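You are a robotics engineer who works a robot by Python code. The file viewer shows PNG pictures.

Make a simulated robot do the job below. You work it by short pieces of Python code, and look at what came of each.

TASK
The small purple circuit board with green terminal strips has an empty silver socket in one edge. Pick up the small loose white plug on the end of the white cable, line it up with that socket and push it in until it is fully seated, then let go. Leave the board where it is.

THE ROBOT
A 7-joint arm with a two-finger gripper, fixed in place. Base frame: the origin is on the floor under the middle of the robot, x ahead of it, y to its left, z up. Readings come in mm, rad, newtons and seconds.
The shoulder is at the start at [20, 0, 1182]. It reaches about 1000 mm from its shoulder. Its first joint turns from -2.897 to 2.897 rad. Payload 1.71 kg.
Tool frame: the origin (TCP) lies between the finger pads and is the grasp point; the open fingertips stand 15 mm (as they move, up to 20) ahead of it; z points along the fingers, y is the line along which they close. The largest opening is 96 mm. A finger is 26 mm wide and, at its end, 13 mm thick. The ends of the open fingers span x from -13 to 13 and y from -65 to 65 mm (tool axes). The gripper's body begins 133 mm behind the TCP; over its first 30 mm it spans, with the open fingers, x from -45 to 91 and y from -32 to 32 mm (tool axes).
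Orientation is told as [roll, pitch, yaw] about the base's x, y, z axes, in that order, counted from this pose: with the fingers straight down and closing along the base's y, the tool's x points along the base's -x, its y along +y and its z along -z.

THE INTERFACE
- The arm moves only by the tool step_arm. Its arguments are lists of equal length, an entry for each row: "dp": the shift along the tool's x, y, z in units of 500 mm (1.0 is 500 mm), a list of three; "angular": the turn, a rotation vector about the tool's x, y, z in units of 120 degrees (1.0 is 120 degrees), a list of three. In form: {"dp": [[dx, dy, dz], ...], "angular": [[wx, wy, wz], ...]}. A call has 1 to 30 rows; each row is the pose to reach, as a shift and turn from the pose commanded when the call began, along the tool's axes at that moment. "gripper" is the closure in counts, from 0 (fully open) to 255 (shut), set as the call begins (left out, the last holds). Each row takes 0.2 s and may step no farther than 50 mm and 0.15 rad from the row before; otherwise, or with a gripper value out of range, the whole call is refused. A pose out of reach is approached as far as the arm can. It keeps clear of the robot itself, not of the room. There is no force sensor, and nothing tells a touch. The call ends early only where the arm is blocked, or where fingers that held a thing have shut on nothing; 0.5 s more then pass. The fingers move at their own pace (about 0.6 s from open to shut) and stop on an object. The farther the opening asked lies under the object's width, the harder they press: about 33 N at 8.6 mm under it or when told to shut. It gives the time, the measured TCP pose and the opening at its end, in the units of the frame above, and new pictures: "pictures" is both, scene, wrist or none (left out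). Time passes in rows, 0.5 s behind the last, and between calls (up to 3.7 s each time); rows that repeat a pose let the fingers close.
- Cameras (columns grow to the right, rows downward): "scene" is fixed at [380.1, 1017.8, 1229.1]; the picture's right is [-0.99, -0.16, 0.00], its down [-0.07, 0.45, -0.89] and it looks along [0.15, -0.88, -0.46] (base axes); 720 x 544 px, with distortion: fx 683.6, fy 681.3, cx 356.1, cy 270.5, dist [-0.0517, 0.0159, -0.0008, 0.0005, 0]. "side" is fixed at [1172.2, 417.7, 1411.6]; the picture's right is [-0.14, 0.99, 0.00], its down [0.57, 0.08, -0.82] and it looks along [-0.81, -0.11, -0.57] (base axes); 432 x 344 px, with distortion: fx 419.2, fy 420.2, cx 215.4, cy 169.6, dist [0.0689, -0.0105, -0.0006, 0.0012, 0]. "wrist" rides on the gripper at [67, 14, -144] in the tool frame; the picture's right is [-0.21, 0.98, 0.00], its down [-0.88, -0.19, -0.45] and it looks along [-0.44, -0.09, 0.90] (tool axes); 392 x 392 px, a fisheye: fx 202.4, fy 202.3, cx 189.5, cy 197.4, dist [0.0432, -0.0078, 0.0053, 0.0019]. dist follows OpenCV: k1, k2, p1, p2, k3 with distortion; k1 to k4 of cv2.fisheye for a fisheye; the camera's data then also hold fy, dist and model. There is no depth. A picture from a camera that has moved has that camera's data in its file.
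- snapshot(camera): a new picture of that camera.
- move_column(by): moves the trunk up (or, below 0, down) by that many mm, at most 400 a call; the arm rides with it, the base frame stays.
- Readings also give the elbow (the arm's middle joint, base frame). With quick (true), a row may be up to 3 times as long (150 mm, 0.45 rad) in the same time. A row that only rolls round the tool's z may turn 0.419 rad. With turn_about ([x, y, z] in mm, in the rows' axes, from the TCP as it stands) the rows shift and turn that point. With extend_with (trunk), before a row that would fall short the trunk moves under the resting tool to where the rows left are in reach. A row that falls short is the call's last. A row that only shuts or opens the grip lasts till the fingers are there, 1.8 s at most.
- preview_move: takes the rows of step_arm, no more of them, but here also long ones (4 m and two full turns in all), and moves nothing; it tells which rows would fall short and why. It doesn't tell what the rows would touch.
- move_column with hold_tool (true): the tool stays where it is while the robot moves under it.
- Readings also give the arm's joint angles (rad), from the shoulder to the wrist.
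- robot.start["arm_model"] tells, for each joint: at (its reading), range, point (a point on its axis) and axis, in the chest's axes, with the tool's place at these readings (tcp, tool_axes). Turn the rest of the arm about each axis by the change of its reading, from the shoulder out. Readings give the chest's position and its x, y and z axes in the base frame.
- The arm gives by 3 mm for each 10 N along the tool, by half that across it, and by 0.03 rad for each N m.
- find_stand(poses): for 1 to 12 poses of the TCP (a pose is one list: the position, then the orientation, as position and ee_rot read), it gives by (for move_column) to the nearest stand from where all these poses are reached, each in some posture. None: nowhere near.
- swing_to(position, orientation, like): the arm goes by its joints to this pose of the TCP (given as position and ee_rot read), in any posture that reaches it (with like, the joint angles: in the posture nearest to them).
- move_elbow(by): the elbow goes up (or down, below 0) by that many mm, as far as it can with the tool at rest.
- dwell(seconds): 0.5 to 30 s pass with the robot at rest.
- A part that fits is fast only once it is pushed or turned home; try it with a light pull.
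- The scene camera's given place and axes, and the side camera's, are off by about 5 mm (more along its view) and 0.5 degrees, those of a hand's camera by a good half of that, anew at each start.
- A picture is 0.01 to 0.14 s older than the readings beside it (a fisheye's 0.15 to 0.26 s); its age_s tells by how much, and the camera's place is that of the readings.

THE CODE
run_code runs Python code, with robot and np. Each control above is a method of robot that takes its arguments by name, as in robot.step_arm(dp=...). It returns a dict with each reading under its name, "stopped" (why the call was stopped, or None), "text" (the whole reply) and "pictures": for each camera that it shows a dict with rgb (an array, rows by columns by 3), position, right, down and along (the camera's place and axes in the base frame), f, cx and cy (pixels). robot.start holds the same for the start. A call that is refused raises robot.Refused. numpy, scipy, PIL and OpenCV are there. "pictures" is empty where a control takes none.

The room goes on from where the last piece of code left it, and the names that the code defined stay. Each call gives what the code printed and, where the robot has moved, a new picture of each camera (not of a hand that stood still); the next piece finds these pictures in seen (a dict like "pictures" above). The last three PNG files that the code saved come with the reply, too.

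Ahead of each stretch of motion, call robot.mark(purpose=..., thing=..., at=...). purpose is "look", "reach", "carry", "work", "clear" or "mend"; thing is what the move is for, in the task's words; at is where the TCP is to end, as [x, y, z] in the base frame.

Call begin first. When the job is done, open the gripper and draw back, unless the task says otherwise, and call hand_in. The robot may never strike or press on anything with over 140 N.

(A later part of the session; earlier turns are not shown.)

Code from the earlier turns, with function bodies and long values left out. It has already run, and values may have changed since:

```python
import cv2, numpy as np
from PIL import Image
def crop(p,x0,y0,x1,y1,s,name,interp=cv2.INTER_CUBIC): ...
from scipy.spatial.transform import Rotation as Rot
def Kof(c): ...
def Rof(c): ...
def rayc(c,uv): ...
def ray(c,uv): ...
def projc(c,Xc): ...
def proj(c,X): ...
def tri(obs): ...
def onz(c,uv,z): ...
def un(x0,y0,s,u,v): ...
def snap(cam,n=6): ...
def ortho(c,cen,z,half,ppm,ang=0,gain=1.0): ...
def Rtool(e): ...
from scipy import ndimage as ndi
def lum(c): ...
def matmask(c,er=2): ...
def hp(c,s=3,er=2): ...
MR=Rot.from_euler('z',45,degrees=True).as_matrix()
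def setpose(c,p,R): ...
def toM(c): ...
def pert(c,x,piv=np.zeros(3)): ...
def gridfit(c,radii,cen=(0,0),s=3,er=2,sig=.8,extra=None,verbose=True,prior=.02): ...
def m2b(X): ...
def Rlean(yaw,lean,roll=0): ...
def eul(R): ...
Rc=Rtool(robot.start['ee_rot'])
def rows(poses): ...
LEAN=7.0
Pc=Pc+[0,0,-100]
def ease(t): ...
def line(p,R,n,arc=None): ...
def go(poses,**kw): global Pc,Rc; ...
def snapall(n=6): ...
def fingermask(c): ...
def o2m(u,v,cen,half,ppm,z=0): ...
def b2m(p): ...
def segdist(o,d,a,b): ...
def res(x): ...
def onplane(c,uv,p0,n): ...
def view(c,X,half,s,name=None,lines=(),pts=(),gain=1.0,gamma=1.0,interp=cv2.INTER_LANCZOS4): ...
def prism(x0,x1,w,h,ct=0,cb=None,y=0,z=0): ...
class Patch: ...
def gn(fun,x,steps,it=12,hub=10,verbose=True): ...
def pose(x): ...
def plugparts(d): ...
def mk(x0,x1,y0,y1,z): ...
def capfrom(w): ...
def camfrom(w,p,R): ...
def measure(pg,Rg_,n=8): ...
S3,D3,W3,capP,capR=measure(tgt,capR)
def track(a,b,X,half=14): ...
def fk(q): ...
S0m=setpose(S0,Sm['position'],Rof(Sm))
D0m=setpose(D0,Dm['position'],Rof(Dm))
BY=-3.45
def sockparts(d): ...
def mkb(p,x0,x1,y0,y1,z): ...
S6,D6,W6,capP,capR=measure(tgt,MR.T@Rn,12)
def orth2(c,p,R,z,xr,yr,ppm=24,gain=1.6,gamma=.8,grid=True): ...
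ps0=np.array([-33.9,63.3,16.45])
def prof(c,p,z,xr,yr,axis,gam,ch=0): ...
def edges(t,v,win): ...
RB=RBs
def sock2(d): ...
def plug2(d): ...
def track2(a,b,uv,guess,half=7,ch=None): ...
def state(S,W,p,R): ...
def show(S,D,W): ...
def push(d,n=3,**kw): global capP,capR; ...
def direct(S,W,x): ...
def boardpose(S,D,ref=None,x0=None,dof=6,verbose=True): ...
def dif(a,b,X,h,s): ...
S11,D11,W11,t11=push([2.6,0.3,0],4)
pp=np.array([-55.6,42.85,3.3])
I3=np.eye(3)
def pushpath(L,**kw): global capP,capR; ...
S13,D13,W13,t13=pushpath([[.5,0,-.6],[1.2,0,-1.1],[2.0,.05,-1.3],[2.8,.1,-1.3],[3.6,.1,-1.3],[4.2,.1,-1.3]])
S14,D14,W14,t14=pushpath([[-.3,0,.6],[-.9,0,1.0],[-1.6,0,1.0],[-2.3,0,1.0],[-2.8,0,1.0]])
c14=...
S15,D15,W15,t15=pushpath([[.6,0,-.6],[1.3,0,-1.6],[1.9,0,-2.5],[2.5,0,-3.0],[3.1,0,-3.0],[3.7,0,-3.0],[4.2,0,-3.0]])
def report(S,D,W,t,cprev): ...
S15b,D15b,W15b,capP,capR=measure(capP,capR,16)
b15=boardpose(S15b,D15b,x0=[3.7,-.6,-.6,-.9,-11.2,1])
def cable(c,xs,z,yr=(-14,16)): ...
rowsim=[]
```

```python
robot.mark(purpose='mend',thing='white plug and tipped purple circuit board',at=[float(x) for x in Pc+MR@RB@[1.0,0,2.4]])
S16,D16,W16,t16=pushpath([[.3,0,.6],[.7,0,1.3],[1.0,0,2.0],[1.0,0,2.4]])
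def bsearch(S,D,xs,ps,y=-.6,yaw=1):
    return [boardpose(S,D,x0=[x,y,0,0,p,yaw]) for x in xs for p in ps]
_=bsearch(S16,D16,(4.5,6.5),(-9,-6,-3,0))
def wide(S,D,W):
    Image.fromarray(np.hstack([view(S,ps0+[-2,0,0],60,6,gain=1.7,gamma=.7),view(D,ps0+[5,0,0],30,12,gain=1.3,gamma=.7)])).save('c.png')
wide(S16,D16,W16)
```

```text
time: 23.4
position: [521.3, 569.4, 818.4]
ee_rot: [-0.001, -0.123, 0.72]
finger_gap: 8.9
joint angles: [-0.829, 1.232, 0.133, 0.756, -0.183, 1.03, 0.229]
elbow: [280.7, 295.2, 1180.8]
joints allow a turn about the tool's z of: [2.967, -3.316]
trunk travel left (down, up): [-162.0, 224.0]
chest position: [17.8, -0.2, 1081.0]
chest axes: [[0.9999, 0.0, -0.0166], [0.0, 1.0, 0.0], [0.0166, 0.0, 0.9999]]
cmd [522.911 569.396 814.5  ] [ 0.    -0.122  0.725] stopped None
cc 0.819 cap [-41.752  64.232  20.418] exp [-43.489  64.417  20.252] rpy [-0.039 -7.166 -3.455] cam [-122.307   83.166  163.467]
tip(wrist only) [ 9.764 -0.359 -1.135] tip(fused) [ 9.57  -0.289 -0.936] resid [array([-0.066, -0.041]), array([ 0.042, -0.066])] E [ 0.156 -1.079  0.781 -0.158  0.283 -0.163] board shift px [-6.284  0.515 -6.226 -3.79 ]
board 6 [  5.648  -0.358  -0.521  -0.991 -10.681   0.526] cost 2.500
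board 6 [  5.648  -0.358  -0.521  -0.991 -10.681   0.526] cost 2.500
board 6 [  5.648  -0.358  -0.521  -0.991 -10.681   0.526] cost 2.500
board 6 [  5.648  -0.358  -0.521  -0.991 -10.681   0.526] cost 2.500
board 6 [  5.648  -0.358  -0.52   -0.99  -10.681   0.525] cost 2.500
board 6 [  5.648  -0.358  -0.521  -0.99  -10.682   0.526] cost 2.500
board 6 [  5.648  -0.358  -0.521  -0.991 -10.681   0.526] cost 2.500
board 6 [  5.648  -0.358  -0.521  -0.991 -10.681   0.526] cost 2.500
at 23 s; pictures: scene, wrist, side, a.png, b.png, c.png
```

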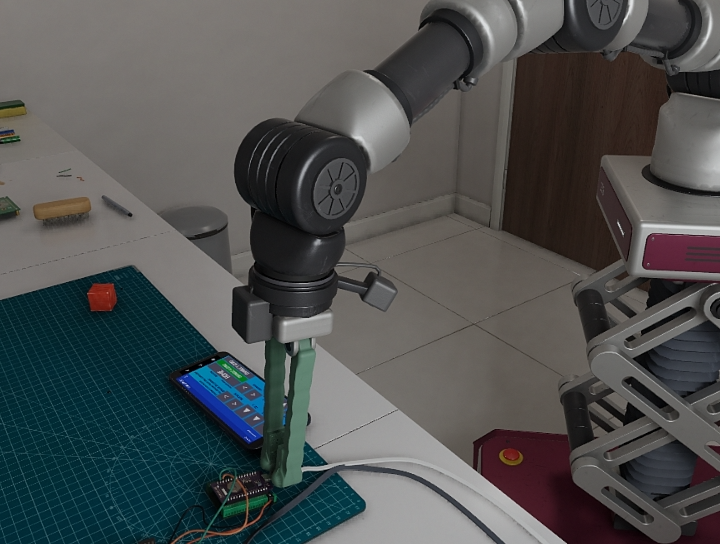

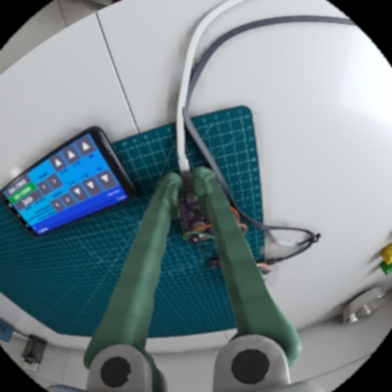

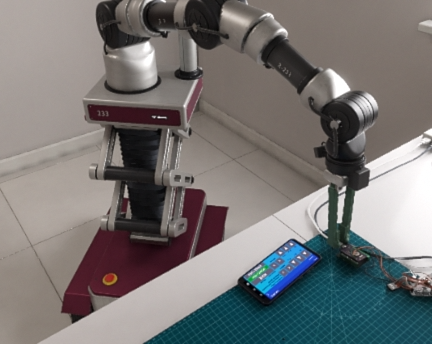

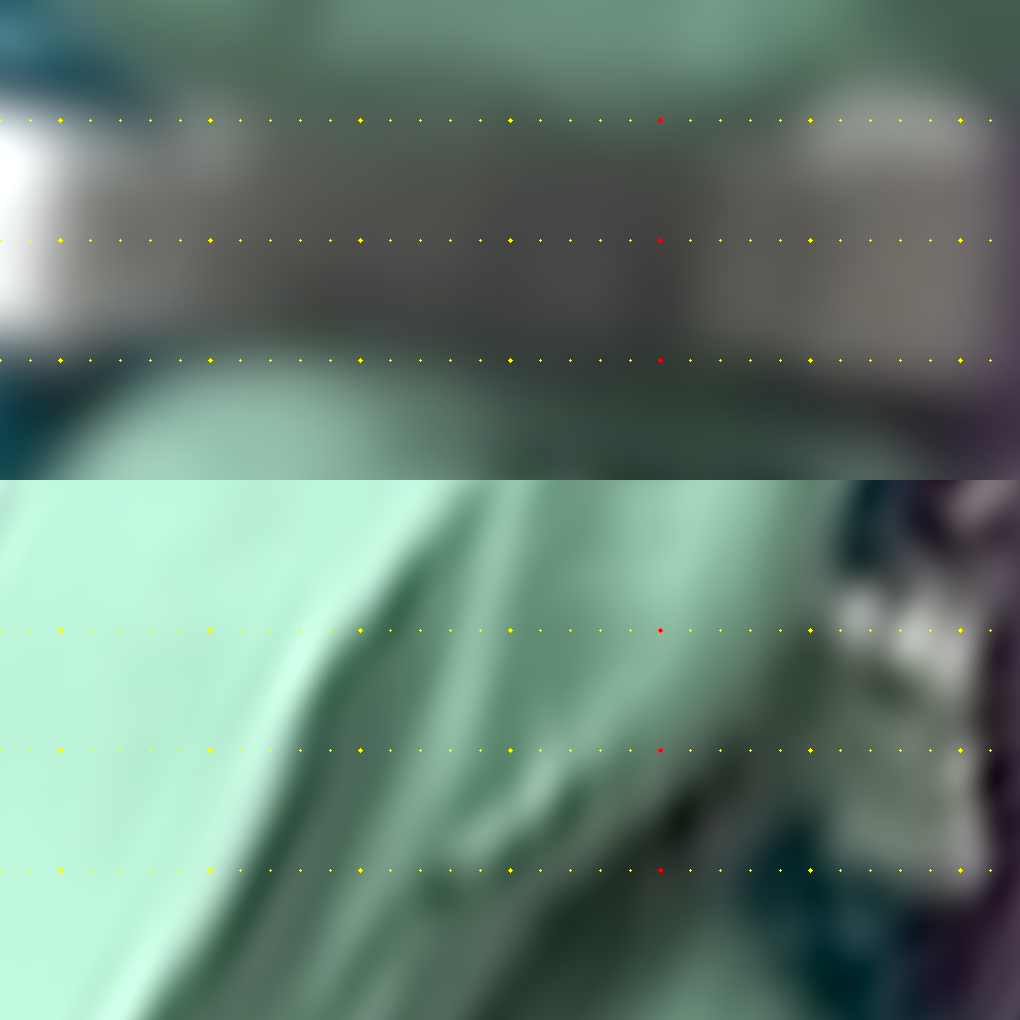

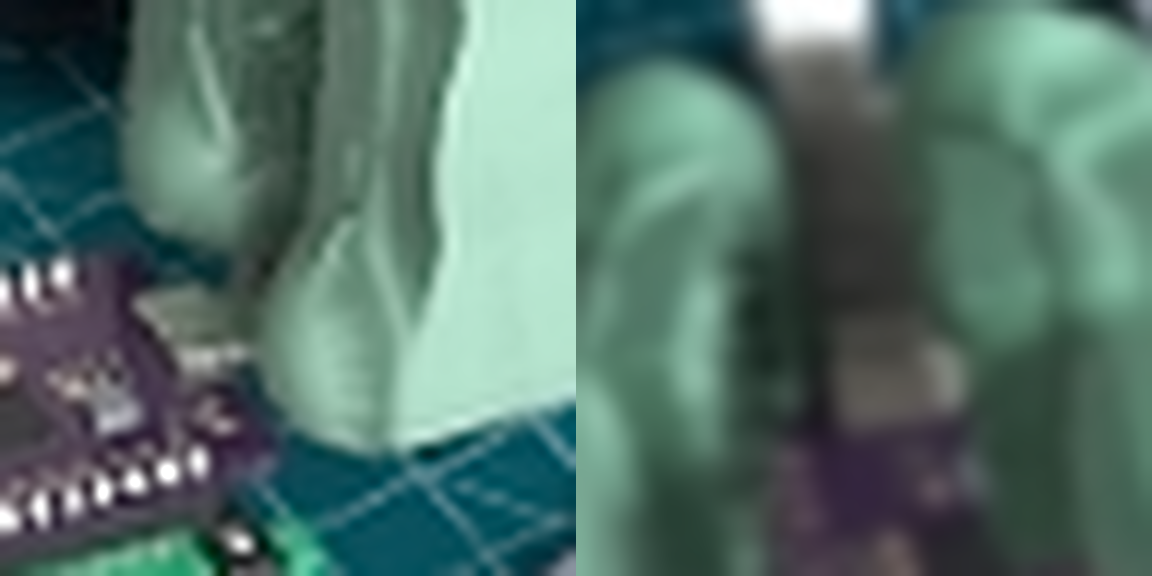

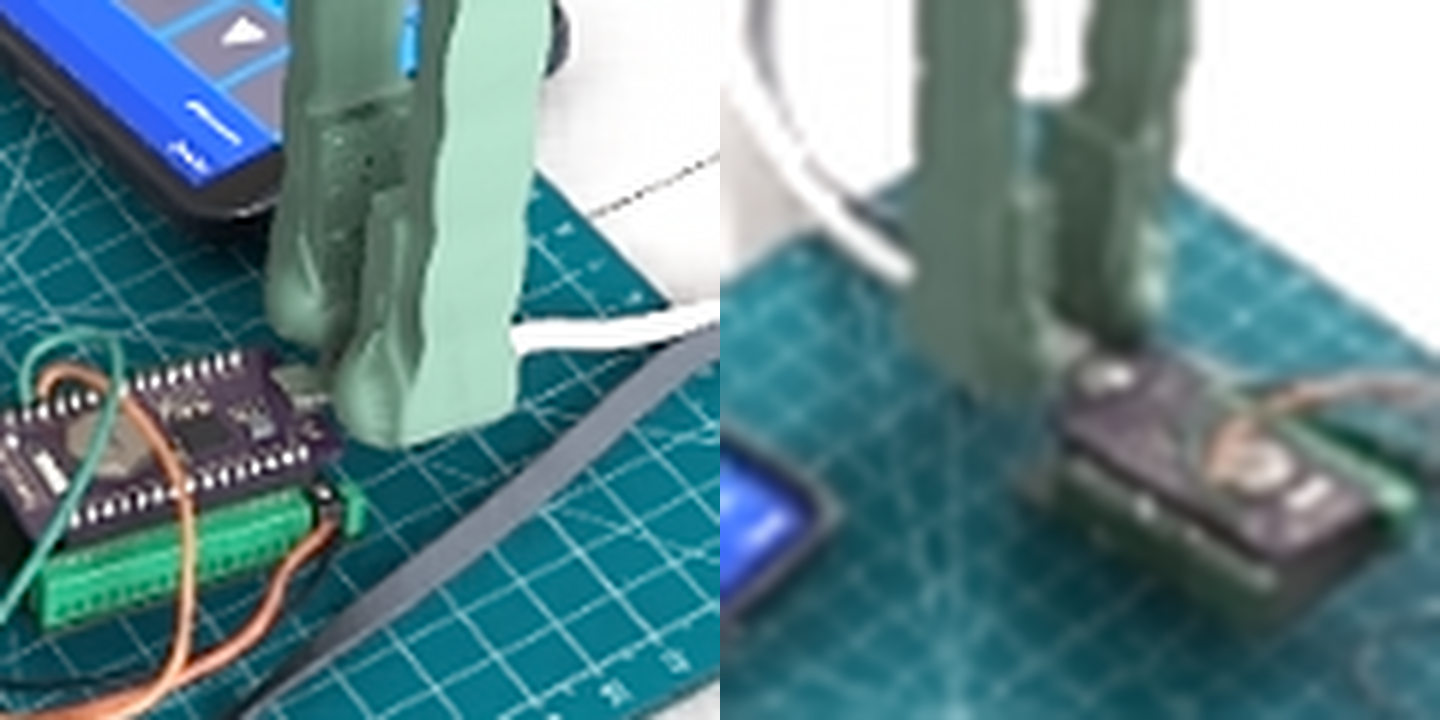

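```python
b16=boardpose(S16,D16,x0=[5.6,-.4,-.5,-1,-10.7,.5])
def bframe(b):
    p,R=pose(b); return ps0+RB@p,RB@R
ims=[]
for W,b,pit in((W11,[2.58,-.4,0,0,0,.55],0),(W13,[3.5,.1,-.5,0,0,.5],0),(W14,[3.45,-.3,0,0,0,1.1],0),(W15b,b15,-12.9),(W16,b16,-12.5)):
    b=np.array(b,float); b[4]=pit; b[5]=0; p,R=bframe(b); ims.append(orth2(W,p,R,1.1,(-42,10),5,24,1.3,.6))
    a,bb=np.meshgrid(np.arange(-42,10,.05),np.r_[np.arange(-3.8,-2.6,.1),np.arange(2.6,3.8,.1)]); uv=proj(W,p+np.c_[a.ravel(),bb.ravel(),np.zeros(a.size)]@R.T)
    v=ndi.map_coordinates(W['f32'][...,0],uv.T[::-1],order=3).reshape(a.shape).mean(0); print('relief end',edges(a[0],v,[(-38,-28,1)]))
Image.fromarray(np.vstack(ims)).save('a.png')
Image.fromarray(np.vstack([np.hstack([orth2(c,ps0+RB@[x,0,0],RB,z,(-60,-20),12,12,1.2) for c in cc]) for cc,x,z in(((S15b,D15b,W15b),6.6,-9),((S16,D16,W16),8.5,-8.9))])).save('b.png')
print(track2(W15b,W16,(184,164),[0,0],5,0))
# TCP in the mat frame is about cap - 13 mm along the tool
def turned(dpitch,shift,piv):
    Q=Rot.from_rotvec(np.radians(dpitch)*RB[:,1]).as_matrix()
    tcp=capP-capR[:,2]*13; tn=Q@(tcp-piv)+piv+RB@np.array(shift,float)
    return Pc+MR@(tn-tcp),MR@Q@MR.T@Rc
piv=bframe(b16)[0]
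for dp_ in(3,4,5,6,7,8,10.7):
    print(dp_,robot.preview_move(**rows([turned(dp_,[-8,0,1.5],piv)]))['text'])
```

```text
board 6 [  5.648  -0.358  -0.52   -0.99  -10.681   0.525] cost 2.500
relief end [-33.614]
relief end [-33.616]
relief end [-34.2]
relief end [-33.653]
relief end [-32.968]
[0.096 0.108]
3 every row is in reach
4 every row is in reach
5 every row is in reach
6 every row is in reach
7 every row is in reach
8 would fall short: row 1 (row 1: the arm is stretched; short by 2.0 mm and 0.07 rad; no clear posture reaches the last pose from here; it does with the tool turned by [0.175, -0.192, 0.0] rad about the base axes; with extend_with the robot looks for a place from which the rows are in reach)
10.7 would fall short: row 1 (row 1: the arm is stretched; short by 3.0 mm and 0.105 rad; no clear posture reaches the last pose from here; it does with the tool turned by [0.524, -0.035, -0.017] rad about the base axes; with extend_with the robot looks for a place from which the rows are in reach)
at 23 s; pictures: scene, wrist, side, a.png, b.png
```

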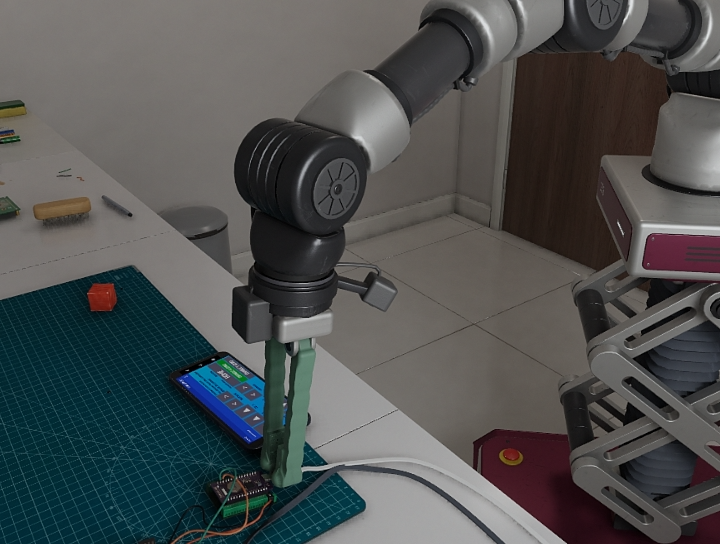

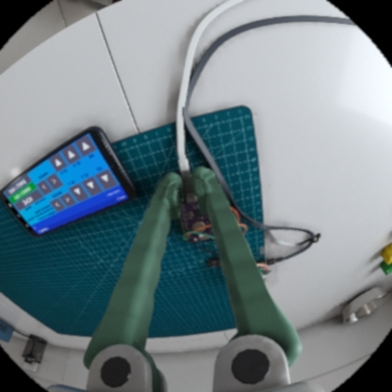

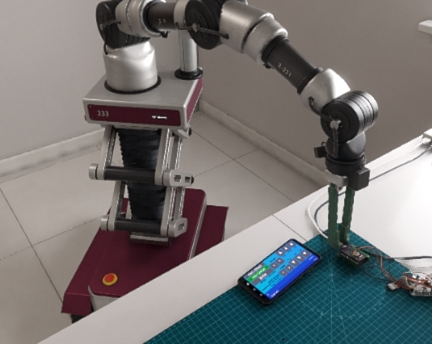

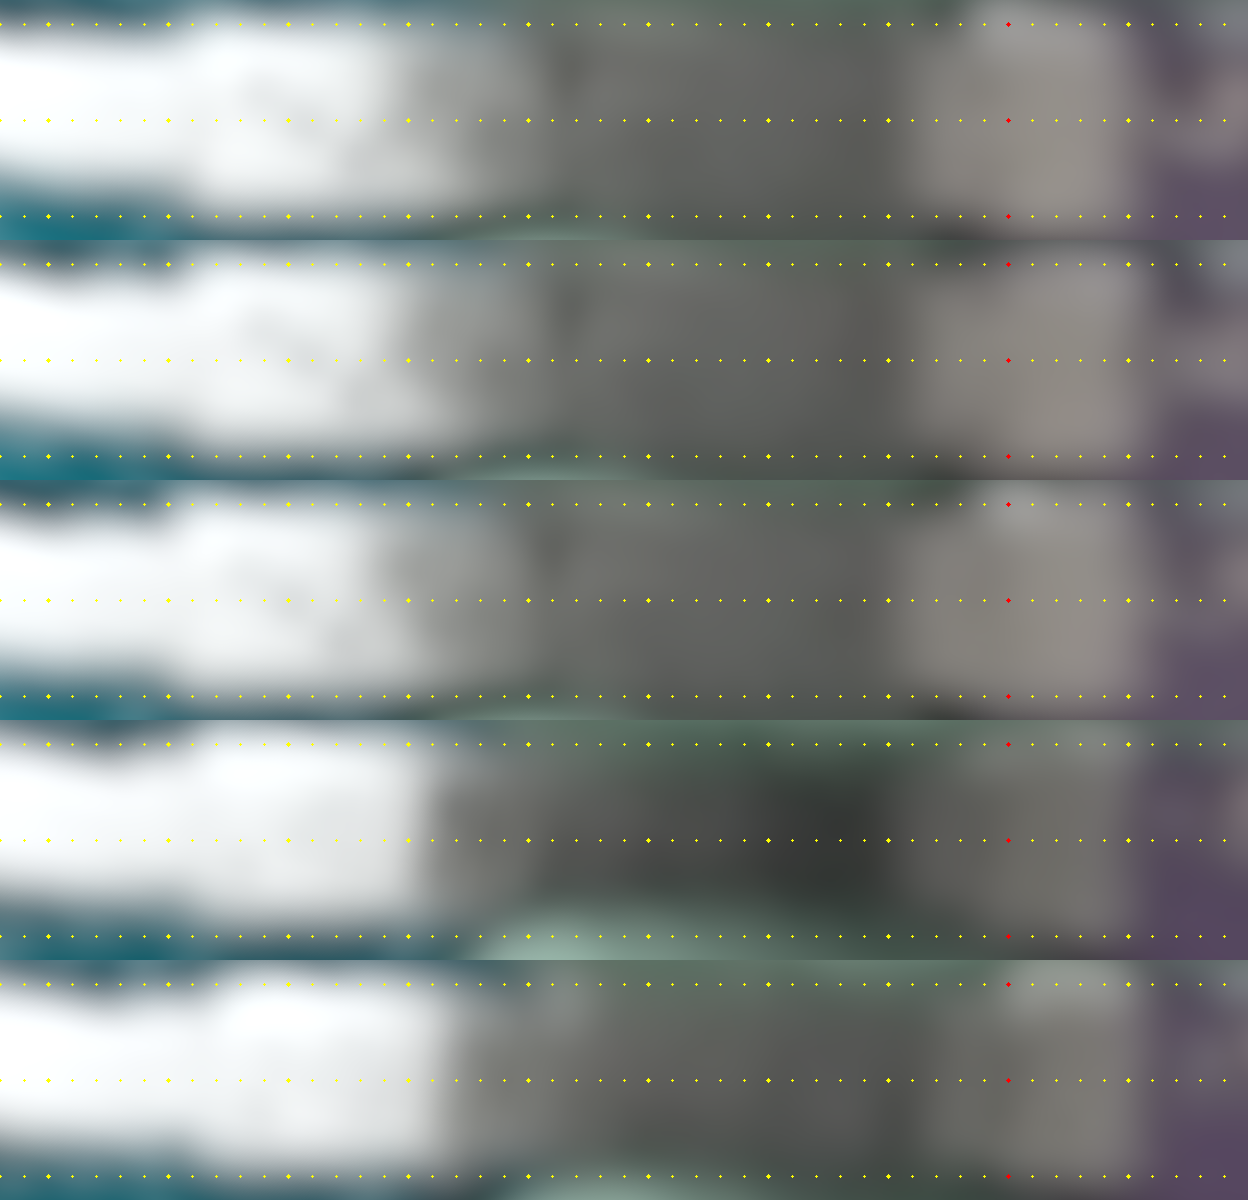

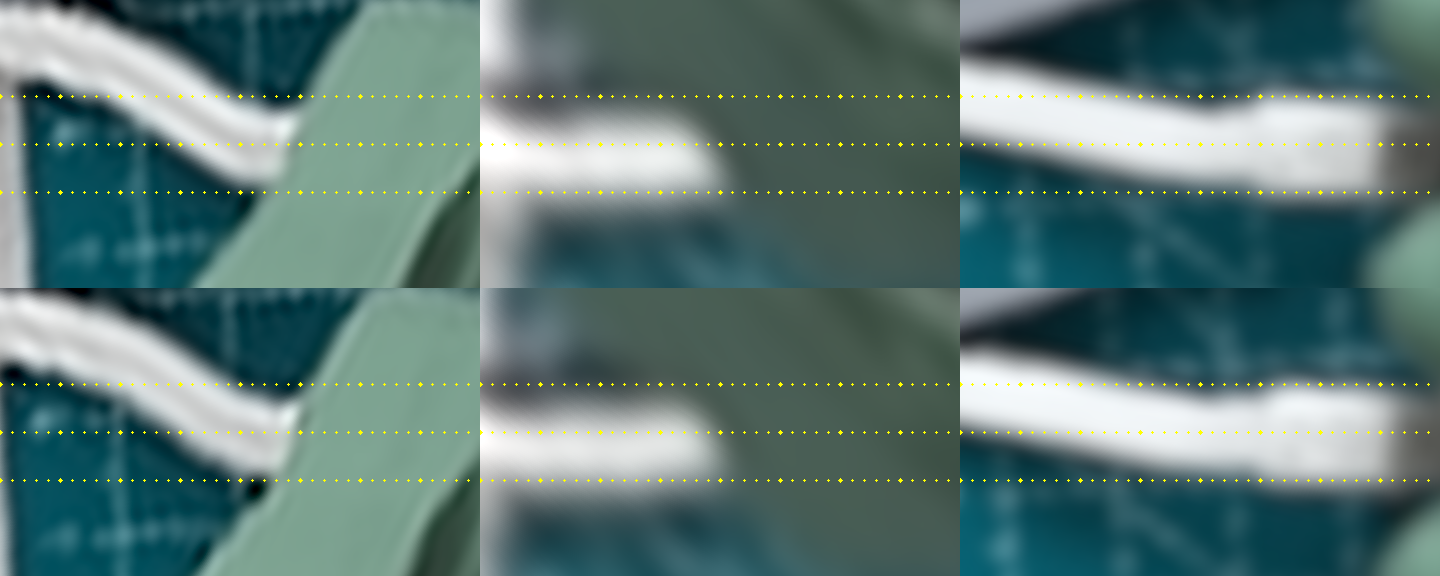

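```python
ps=[]
for k in range(1,11):
    t=k/10; s=ease(np.clip((t-.1)/.9,0,1)); z=1.8*ease(min(1,t/.3))-1.1*ease(np.clip((t-.6)/.4,0,1))
    ps.append(turned(5.0*s,[-8.4*s,0.3*s,z],piv))
robot.mark(purpose='mend',thing='purple circuit board back to its place, by the plug',at=[float(x) for x in ps[-1][0]])
Q=Rot.from_rotvec(np.radians(5)*RB[:,1]).as_matrix(); eP=Q@(capP-piv)+piv+RB@[-7.7,.3,.7]; eR=Q@capR
r=go(ps)
S17,D17,W17,capP,capR=measure(eP,eR,12)
t17=state(S17,W17,capP,capR)
_=bsearch(S17,D17,(-2,2,6),(-6,0),y=0,yaw=.5)
show(S17,D17,W17); wide(S17,D17,W17); print(track2(W16,W17,(184,164),[0,0],5,0))
```

```text
time: 25.9
position: [516.9, 566.5, 819.1]
ee_rot: [-0.007, -0.026, 0.719]
finger_gap: 8.9
joint angles: [-0.841, 1.344, 0.143, 0.499, -0.171, 1.271, 0.199]
elbow: [283.7, 303.4, 1137.1]
joints allow a turn about the tool's z of: [2.793, -3.142]
trunk travel left (down, up): [-162.0, 224.0]
chest position: [17.7, -0.4, 1081.0]
chest axes: [[0.9999, 0.0, -0.0166], [0.0, 1.0, 0.0002], [0.0166, -0.0002, 0.9999]]
cmd [517.603 565.093 816.455] [-0.    -0.035  0.725] stopped None
cc 0.824 cap [-48.13   64.9    22.163] exp [-48.979  64.968  22.281] rpy [-0.292 -1.499 -3.501] cam [-114.129   83.682  172.502]
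tip(wrist only) [ 2.767 -0.122 -1.105] tip(fused) [ 2.546  0.098 -1.204] resid [array([-0.325, -0.169]), array([ 0.19 , -0.315])] E [ 0.269 -0.455  0.783  0.306  0.667  0.503] board shift px [ 0.142 -1.308 -0.119 -3.655]
board 6 [-0.371  0.056 -0.128 -0.634 -5.035 -0.91 ] cost 1.735
board 6 [-0.371  0.056 -0.128 -0.634 -5.035 -0.91 ] cost 1.735
board 6 [-0.371  0.056 -0.128 -0.634 -5.035 -0.91 ] cost 1.735
board 6 [-0.371  0.056 -0.128 -0.634 -5.035 -0.91 ] cost 1.735
board 6 [-0.371  0.056 -0.128 -0.634 -5.035 -0.91 ] cost 1.735
board 6 [-0.371  0.056 -0.128 -0.634 -5.035 -0.91 ] cost 1.735
[0.097 0.172]
at 26 s; pictures: scene, wrist, side, a.png, b.png, c.png
```

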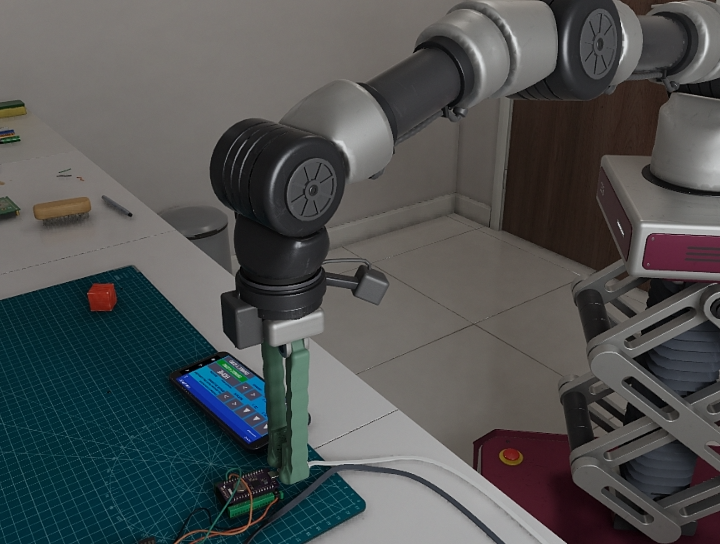

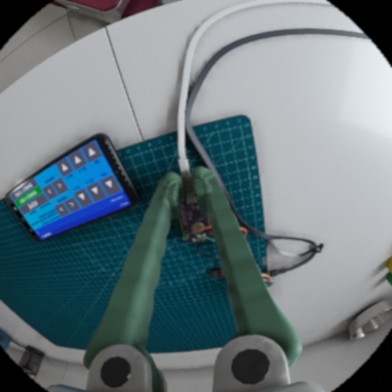

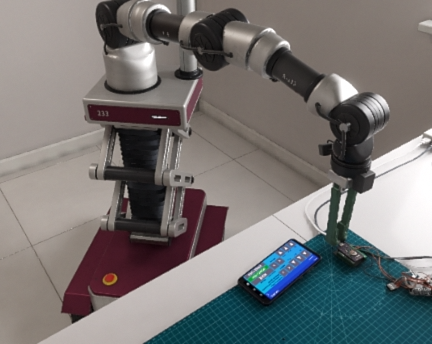

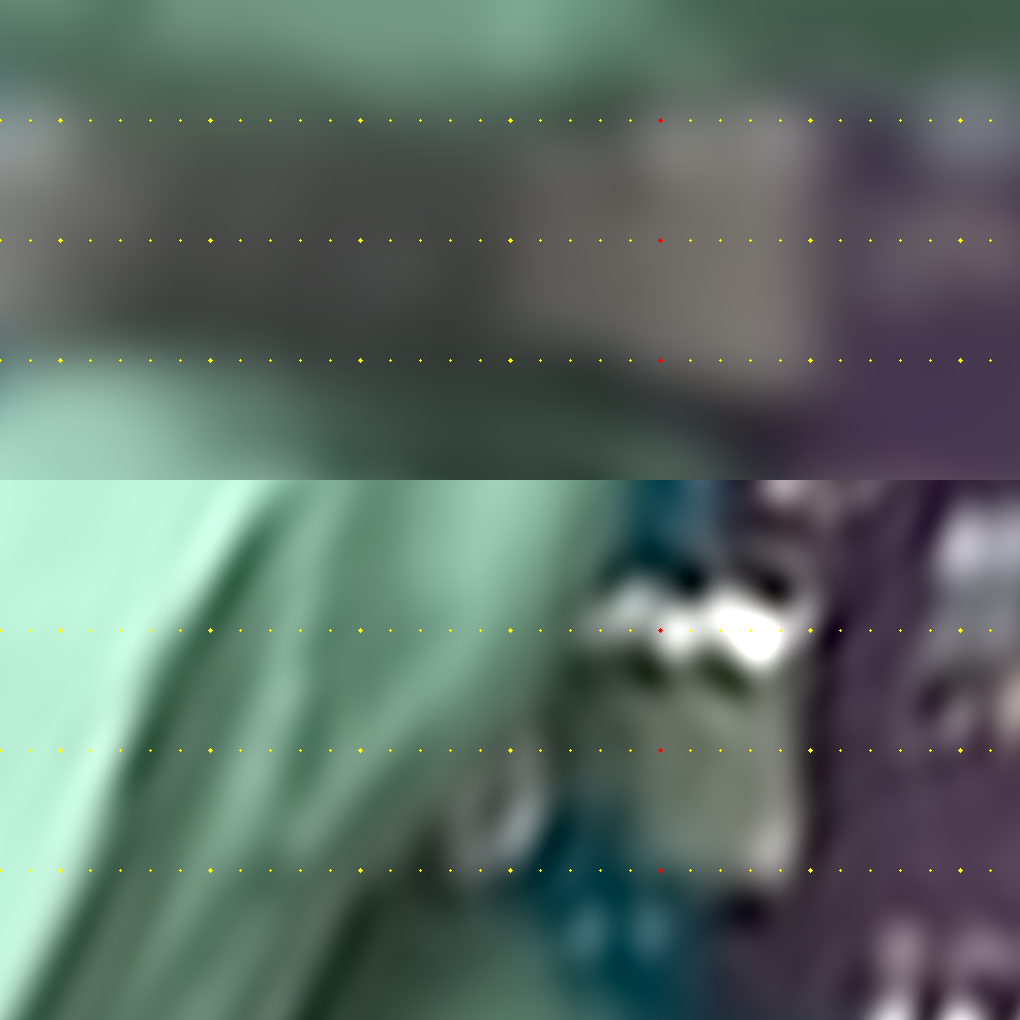

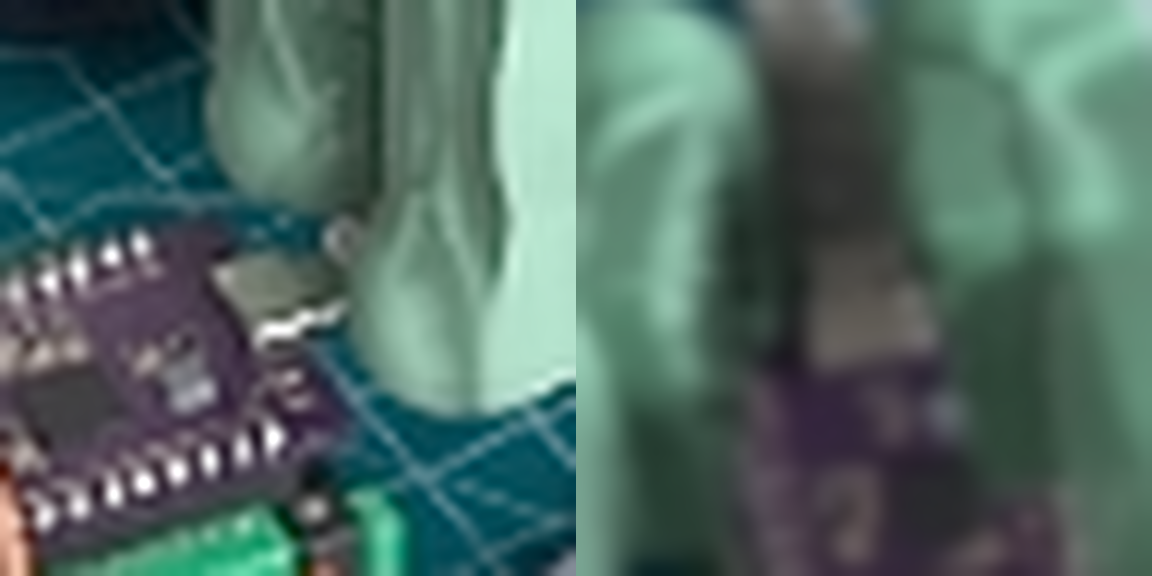

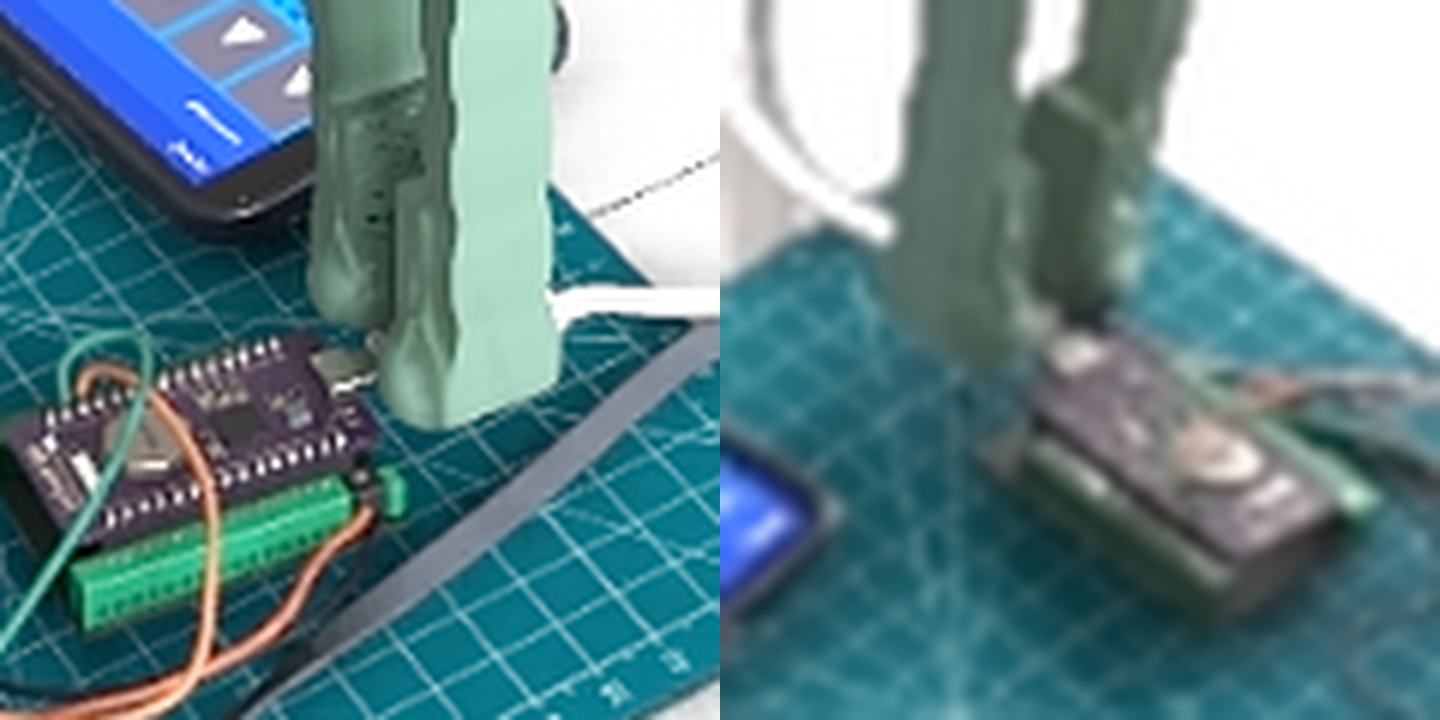

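```python
Rn=Rlean(45+BY,LEAN); capRn=MR.T@Rn
tgt=capP+RB@[0.0,0,-1.5]
pn=Pc+MR@((tgt-capRn[:,2]*13)-(capP-capR[:,2]*13))
robot.mark(purpose='mend',thing='white plug: grip anew',at=[float(x) for x in pn+[0,0,-5]])
r=go([(Pc.copy(),Rc.copy())]+line(pn,Rn,5),gripper=190)
S18,D18,W18,capP,capR=measure(tgt,capRn,16)
b18=bsearch(S18,D18,(1,),(0,),y=0,yaw=-.9)[0]
show(S18,D18,W18); wide(S18,D18,W18)
p,R=bframe([*b18[:3],0,0,0])
Image.fromarray(np.vstack([orth2(c,p,R,0.5,(-50,10),9,20,g,.7) for c,g in((S18,1.6),(W18,1.3),(D18,1.2))])).save('a.png')
```

```text
time: 27.9
position: [517.0, 565.2, 818.1]
ee_rot: [0.003, -0.122, 0.72]
finger_gap: 24.4
joint angles: [-0.826, 1.203, 0.133, 0.819, -0.18, 0.997, 0.234]
elbow: [281.4, 291.7, 1192.1]
joints allow a turn about the tool's z of: [3.142, -3.491]
trunk travel left (down, up): [-162.0, 224.0]
chest position: [17.7, -0.2, 1081.0]
chest axes: [[0.9999, 0.0, -0.0165], [0.0, 1.0, -0.0001], [0.0165, 0.0001, 0.9999]]
cmd [516.716 564.217 814.863] [-0.    -0.122  0.725] stopped None
cc 0.814 cap [-48.527  64.304  20.508] exp [-48.13   64.9    20.663] rpy [ 0.243 -6.993 -3.51 ] cam [-128.687   82.542  163.869]
board 6 [ 1.039  0.614  0.22   0.247  0.25  -1.092] cost 1.455
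at 28 s; pictures: scene, wrist, side, b.png, c.png, a.png
```

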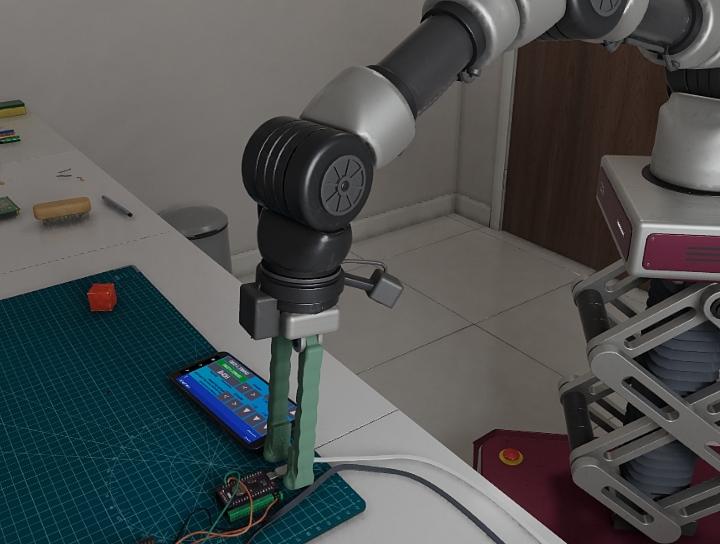

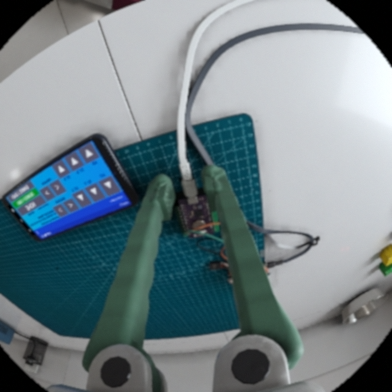

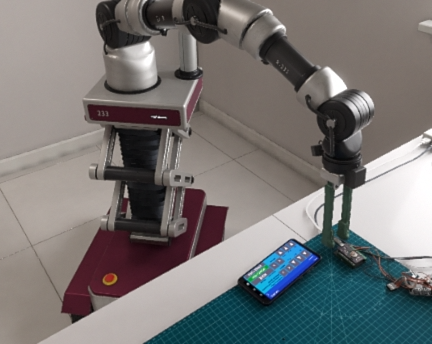

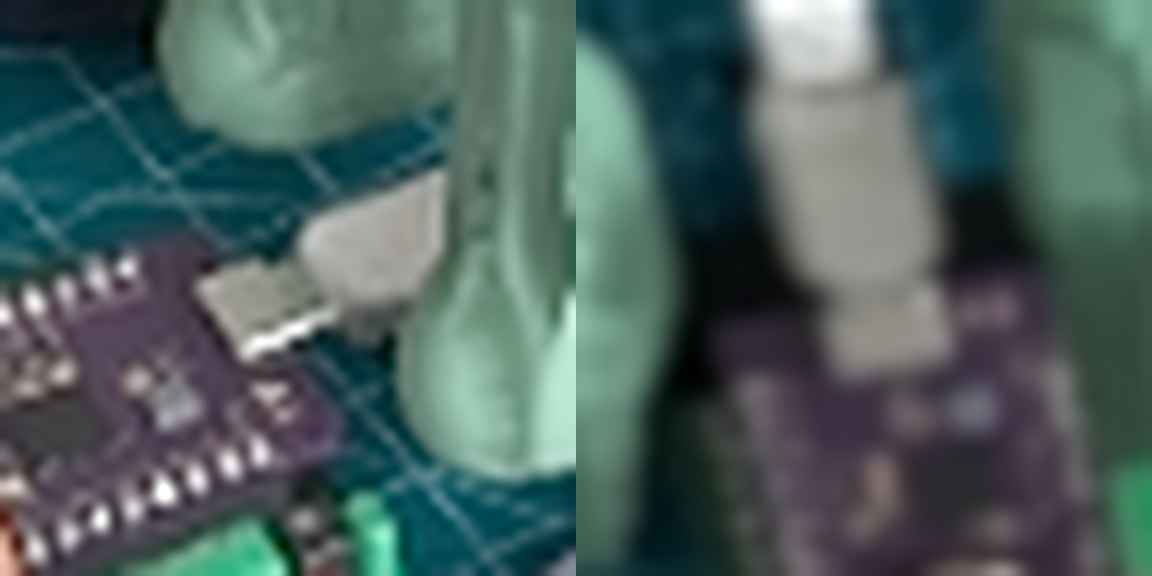

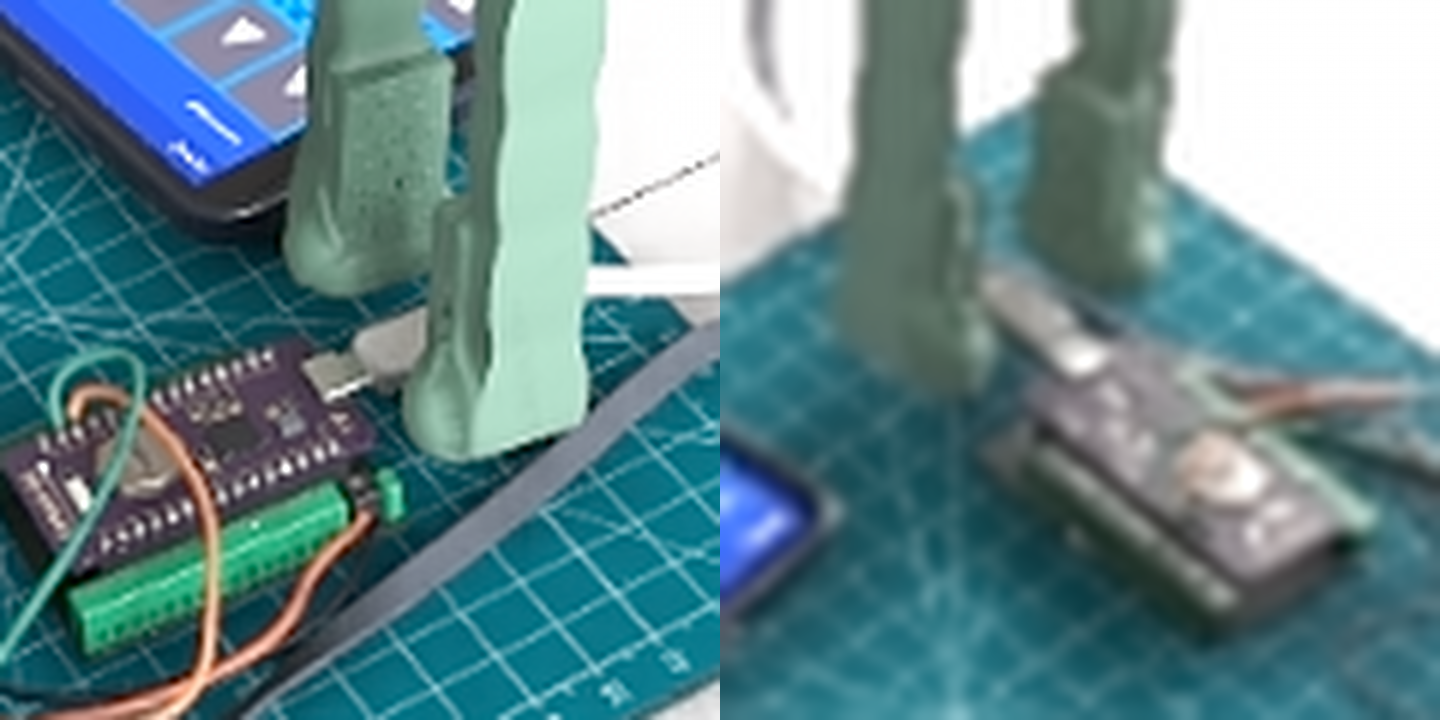

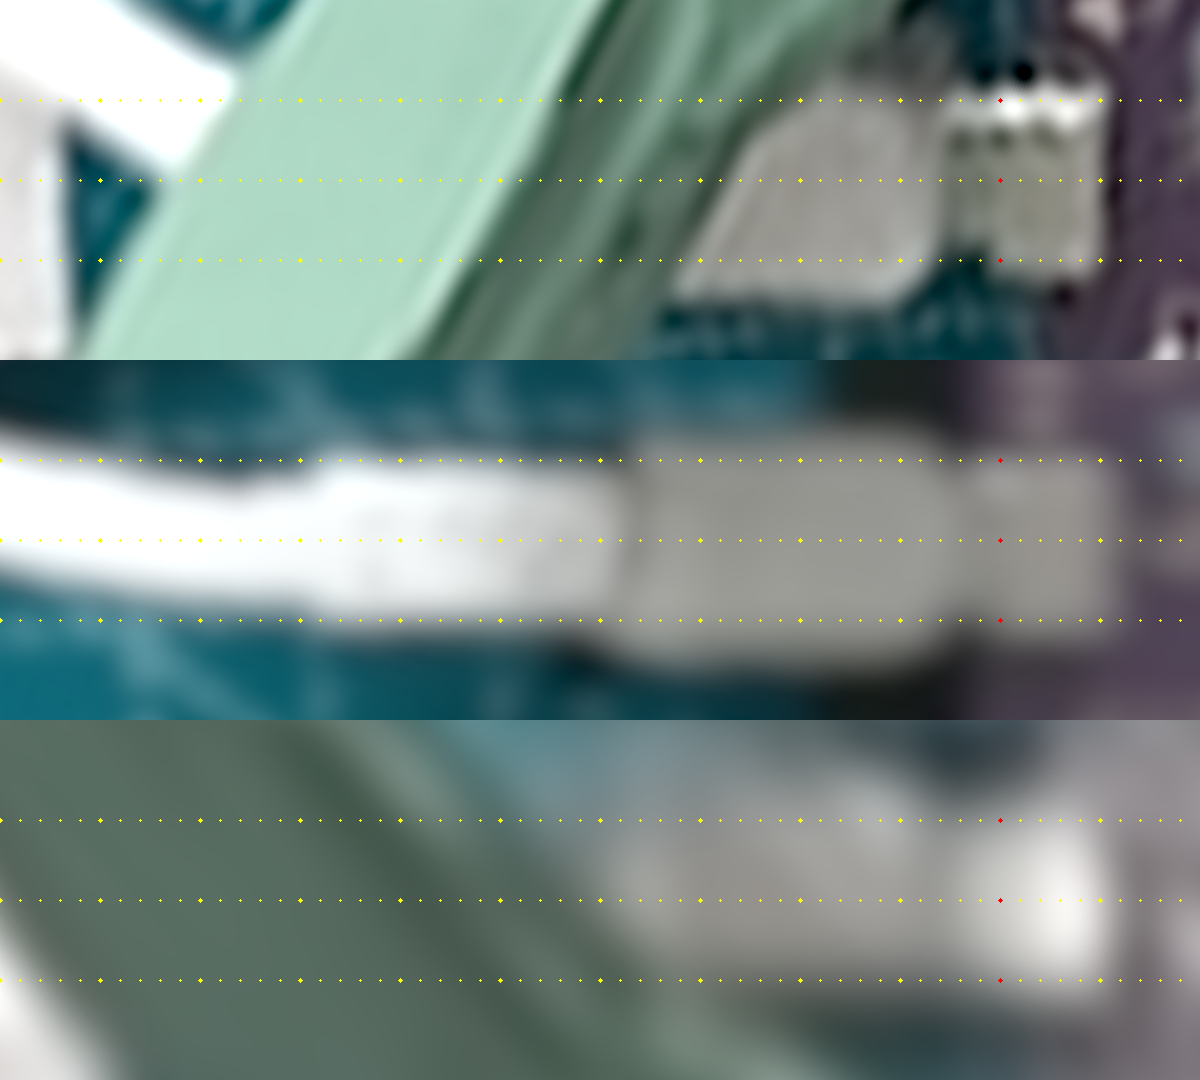

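```python
d=np.array([-.1,.5,-6.0])
r=go(line(Pc+MR@RB@d,Rc,4),gripper=208)
S19,D19,W19,capP,capR=measure(capP+RB@d,capR,12); print('cap in socket frame',RB.T@(capP-ps0))
c19=boardpose(S19,D19,x0=b18[[0,1,5]],dof=3)
p,R=bframe([c19[0],c19[1],0,0,0,0]); wide(S19,D19,W19)
Image.fromarray(np.vstack([orth2(c,p,R,0.5,(-50,10),12,20,g,.7) for c,g in((S19,1.6),(W19,1.3))])).save('a.png')
```

```text
time: 29.3
position: [515.7, 566.3, 812.3]
ee_rot: [0.004, -0.12, 0.72]
finger_gap: 17.7
joint angles: [-0.826, 1.213, 0.133, 0.817, -0.18, 0.991, 0.234]
elbow: [277.3, 287.8, 1186.0]
joints allow a turn about the tool's z of: [3.142, -3.491]
trunk travel left (down, up): [-162.0, 224.0]
chest position: [17.7, -0.3, 1081.0]
chest axes: [[0.9999, 0.0, -0.0166], [0.0, 1.0, 0.0], [0.0166, 0.0, 0.9999]]
cmd [516.309 564.525 808.863] [-0.    -0.122  0.725] stopped None
cc 0.811 cap [-48.655  65.528  14.362] exp [-48.597  64.809  14.508] rpy [ 0.337 -6.86  -3.536] cam [-128.491   83.534  157.934]
cap in socket frame [-14.862   1.336  -2.088]
board 3 [ 1.005  0.426 -0.93 ] cost 1.419
at 29 s; pictures: scene, wrist, side, c.png, a.png
```

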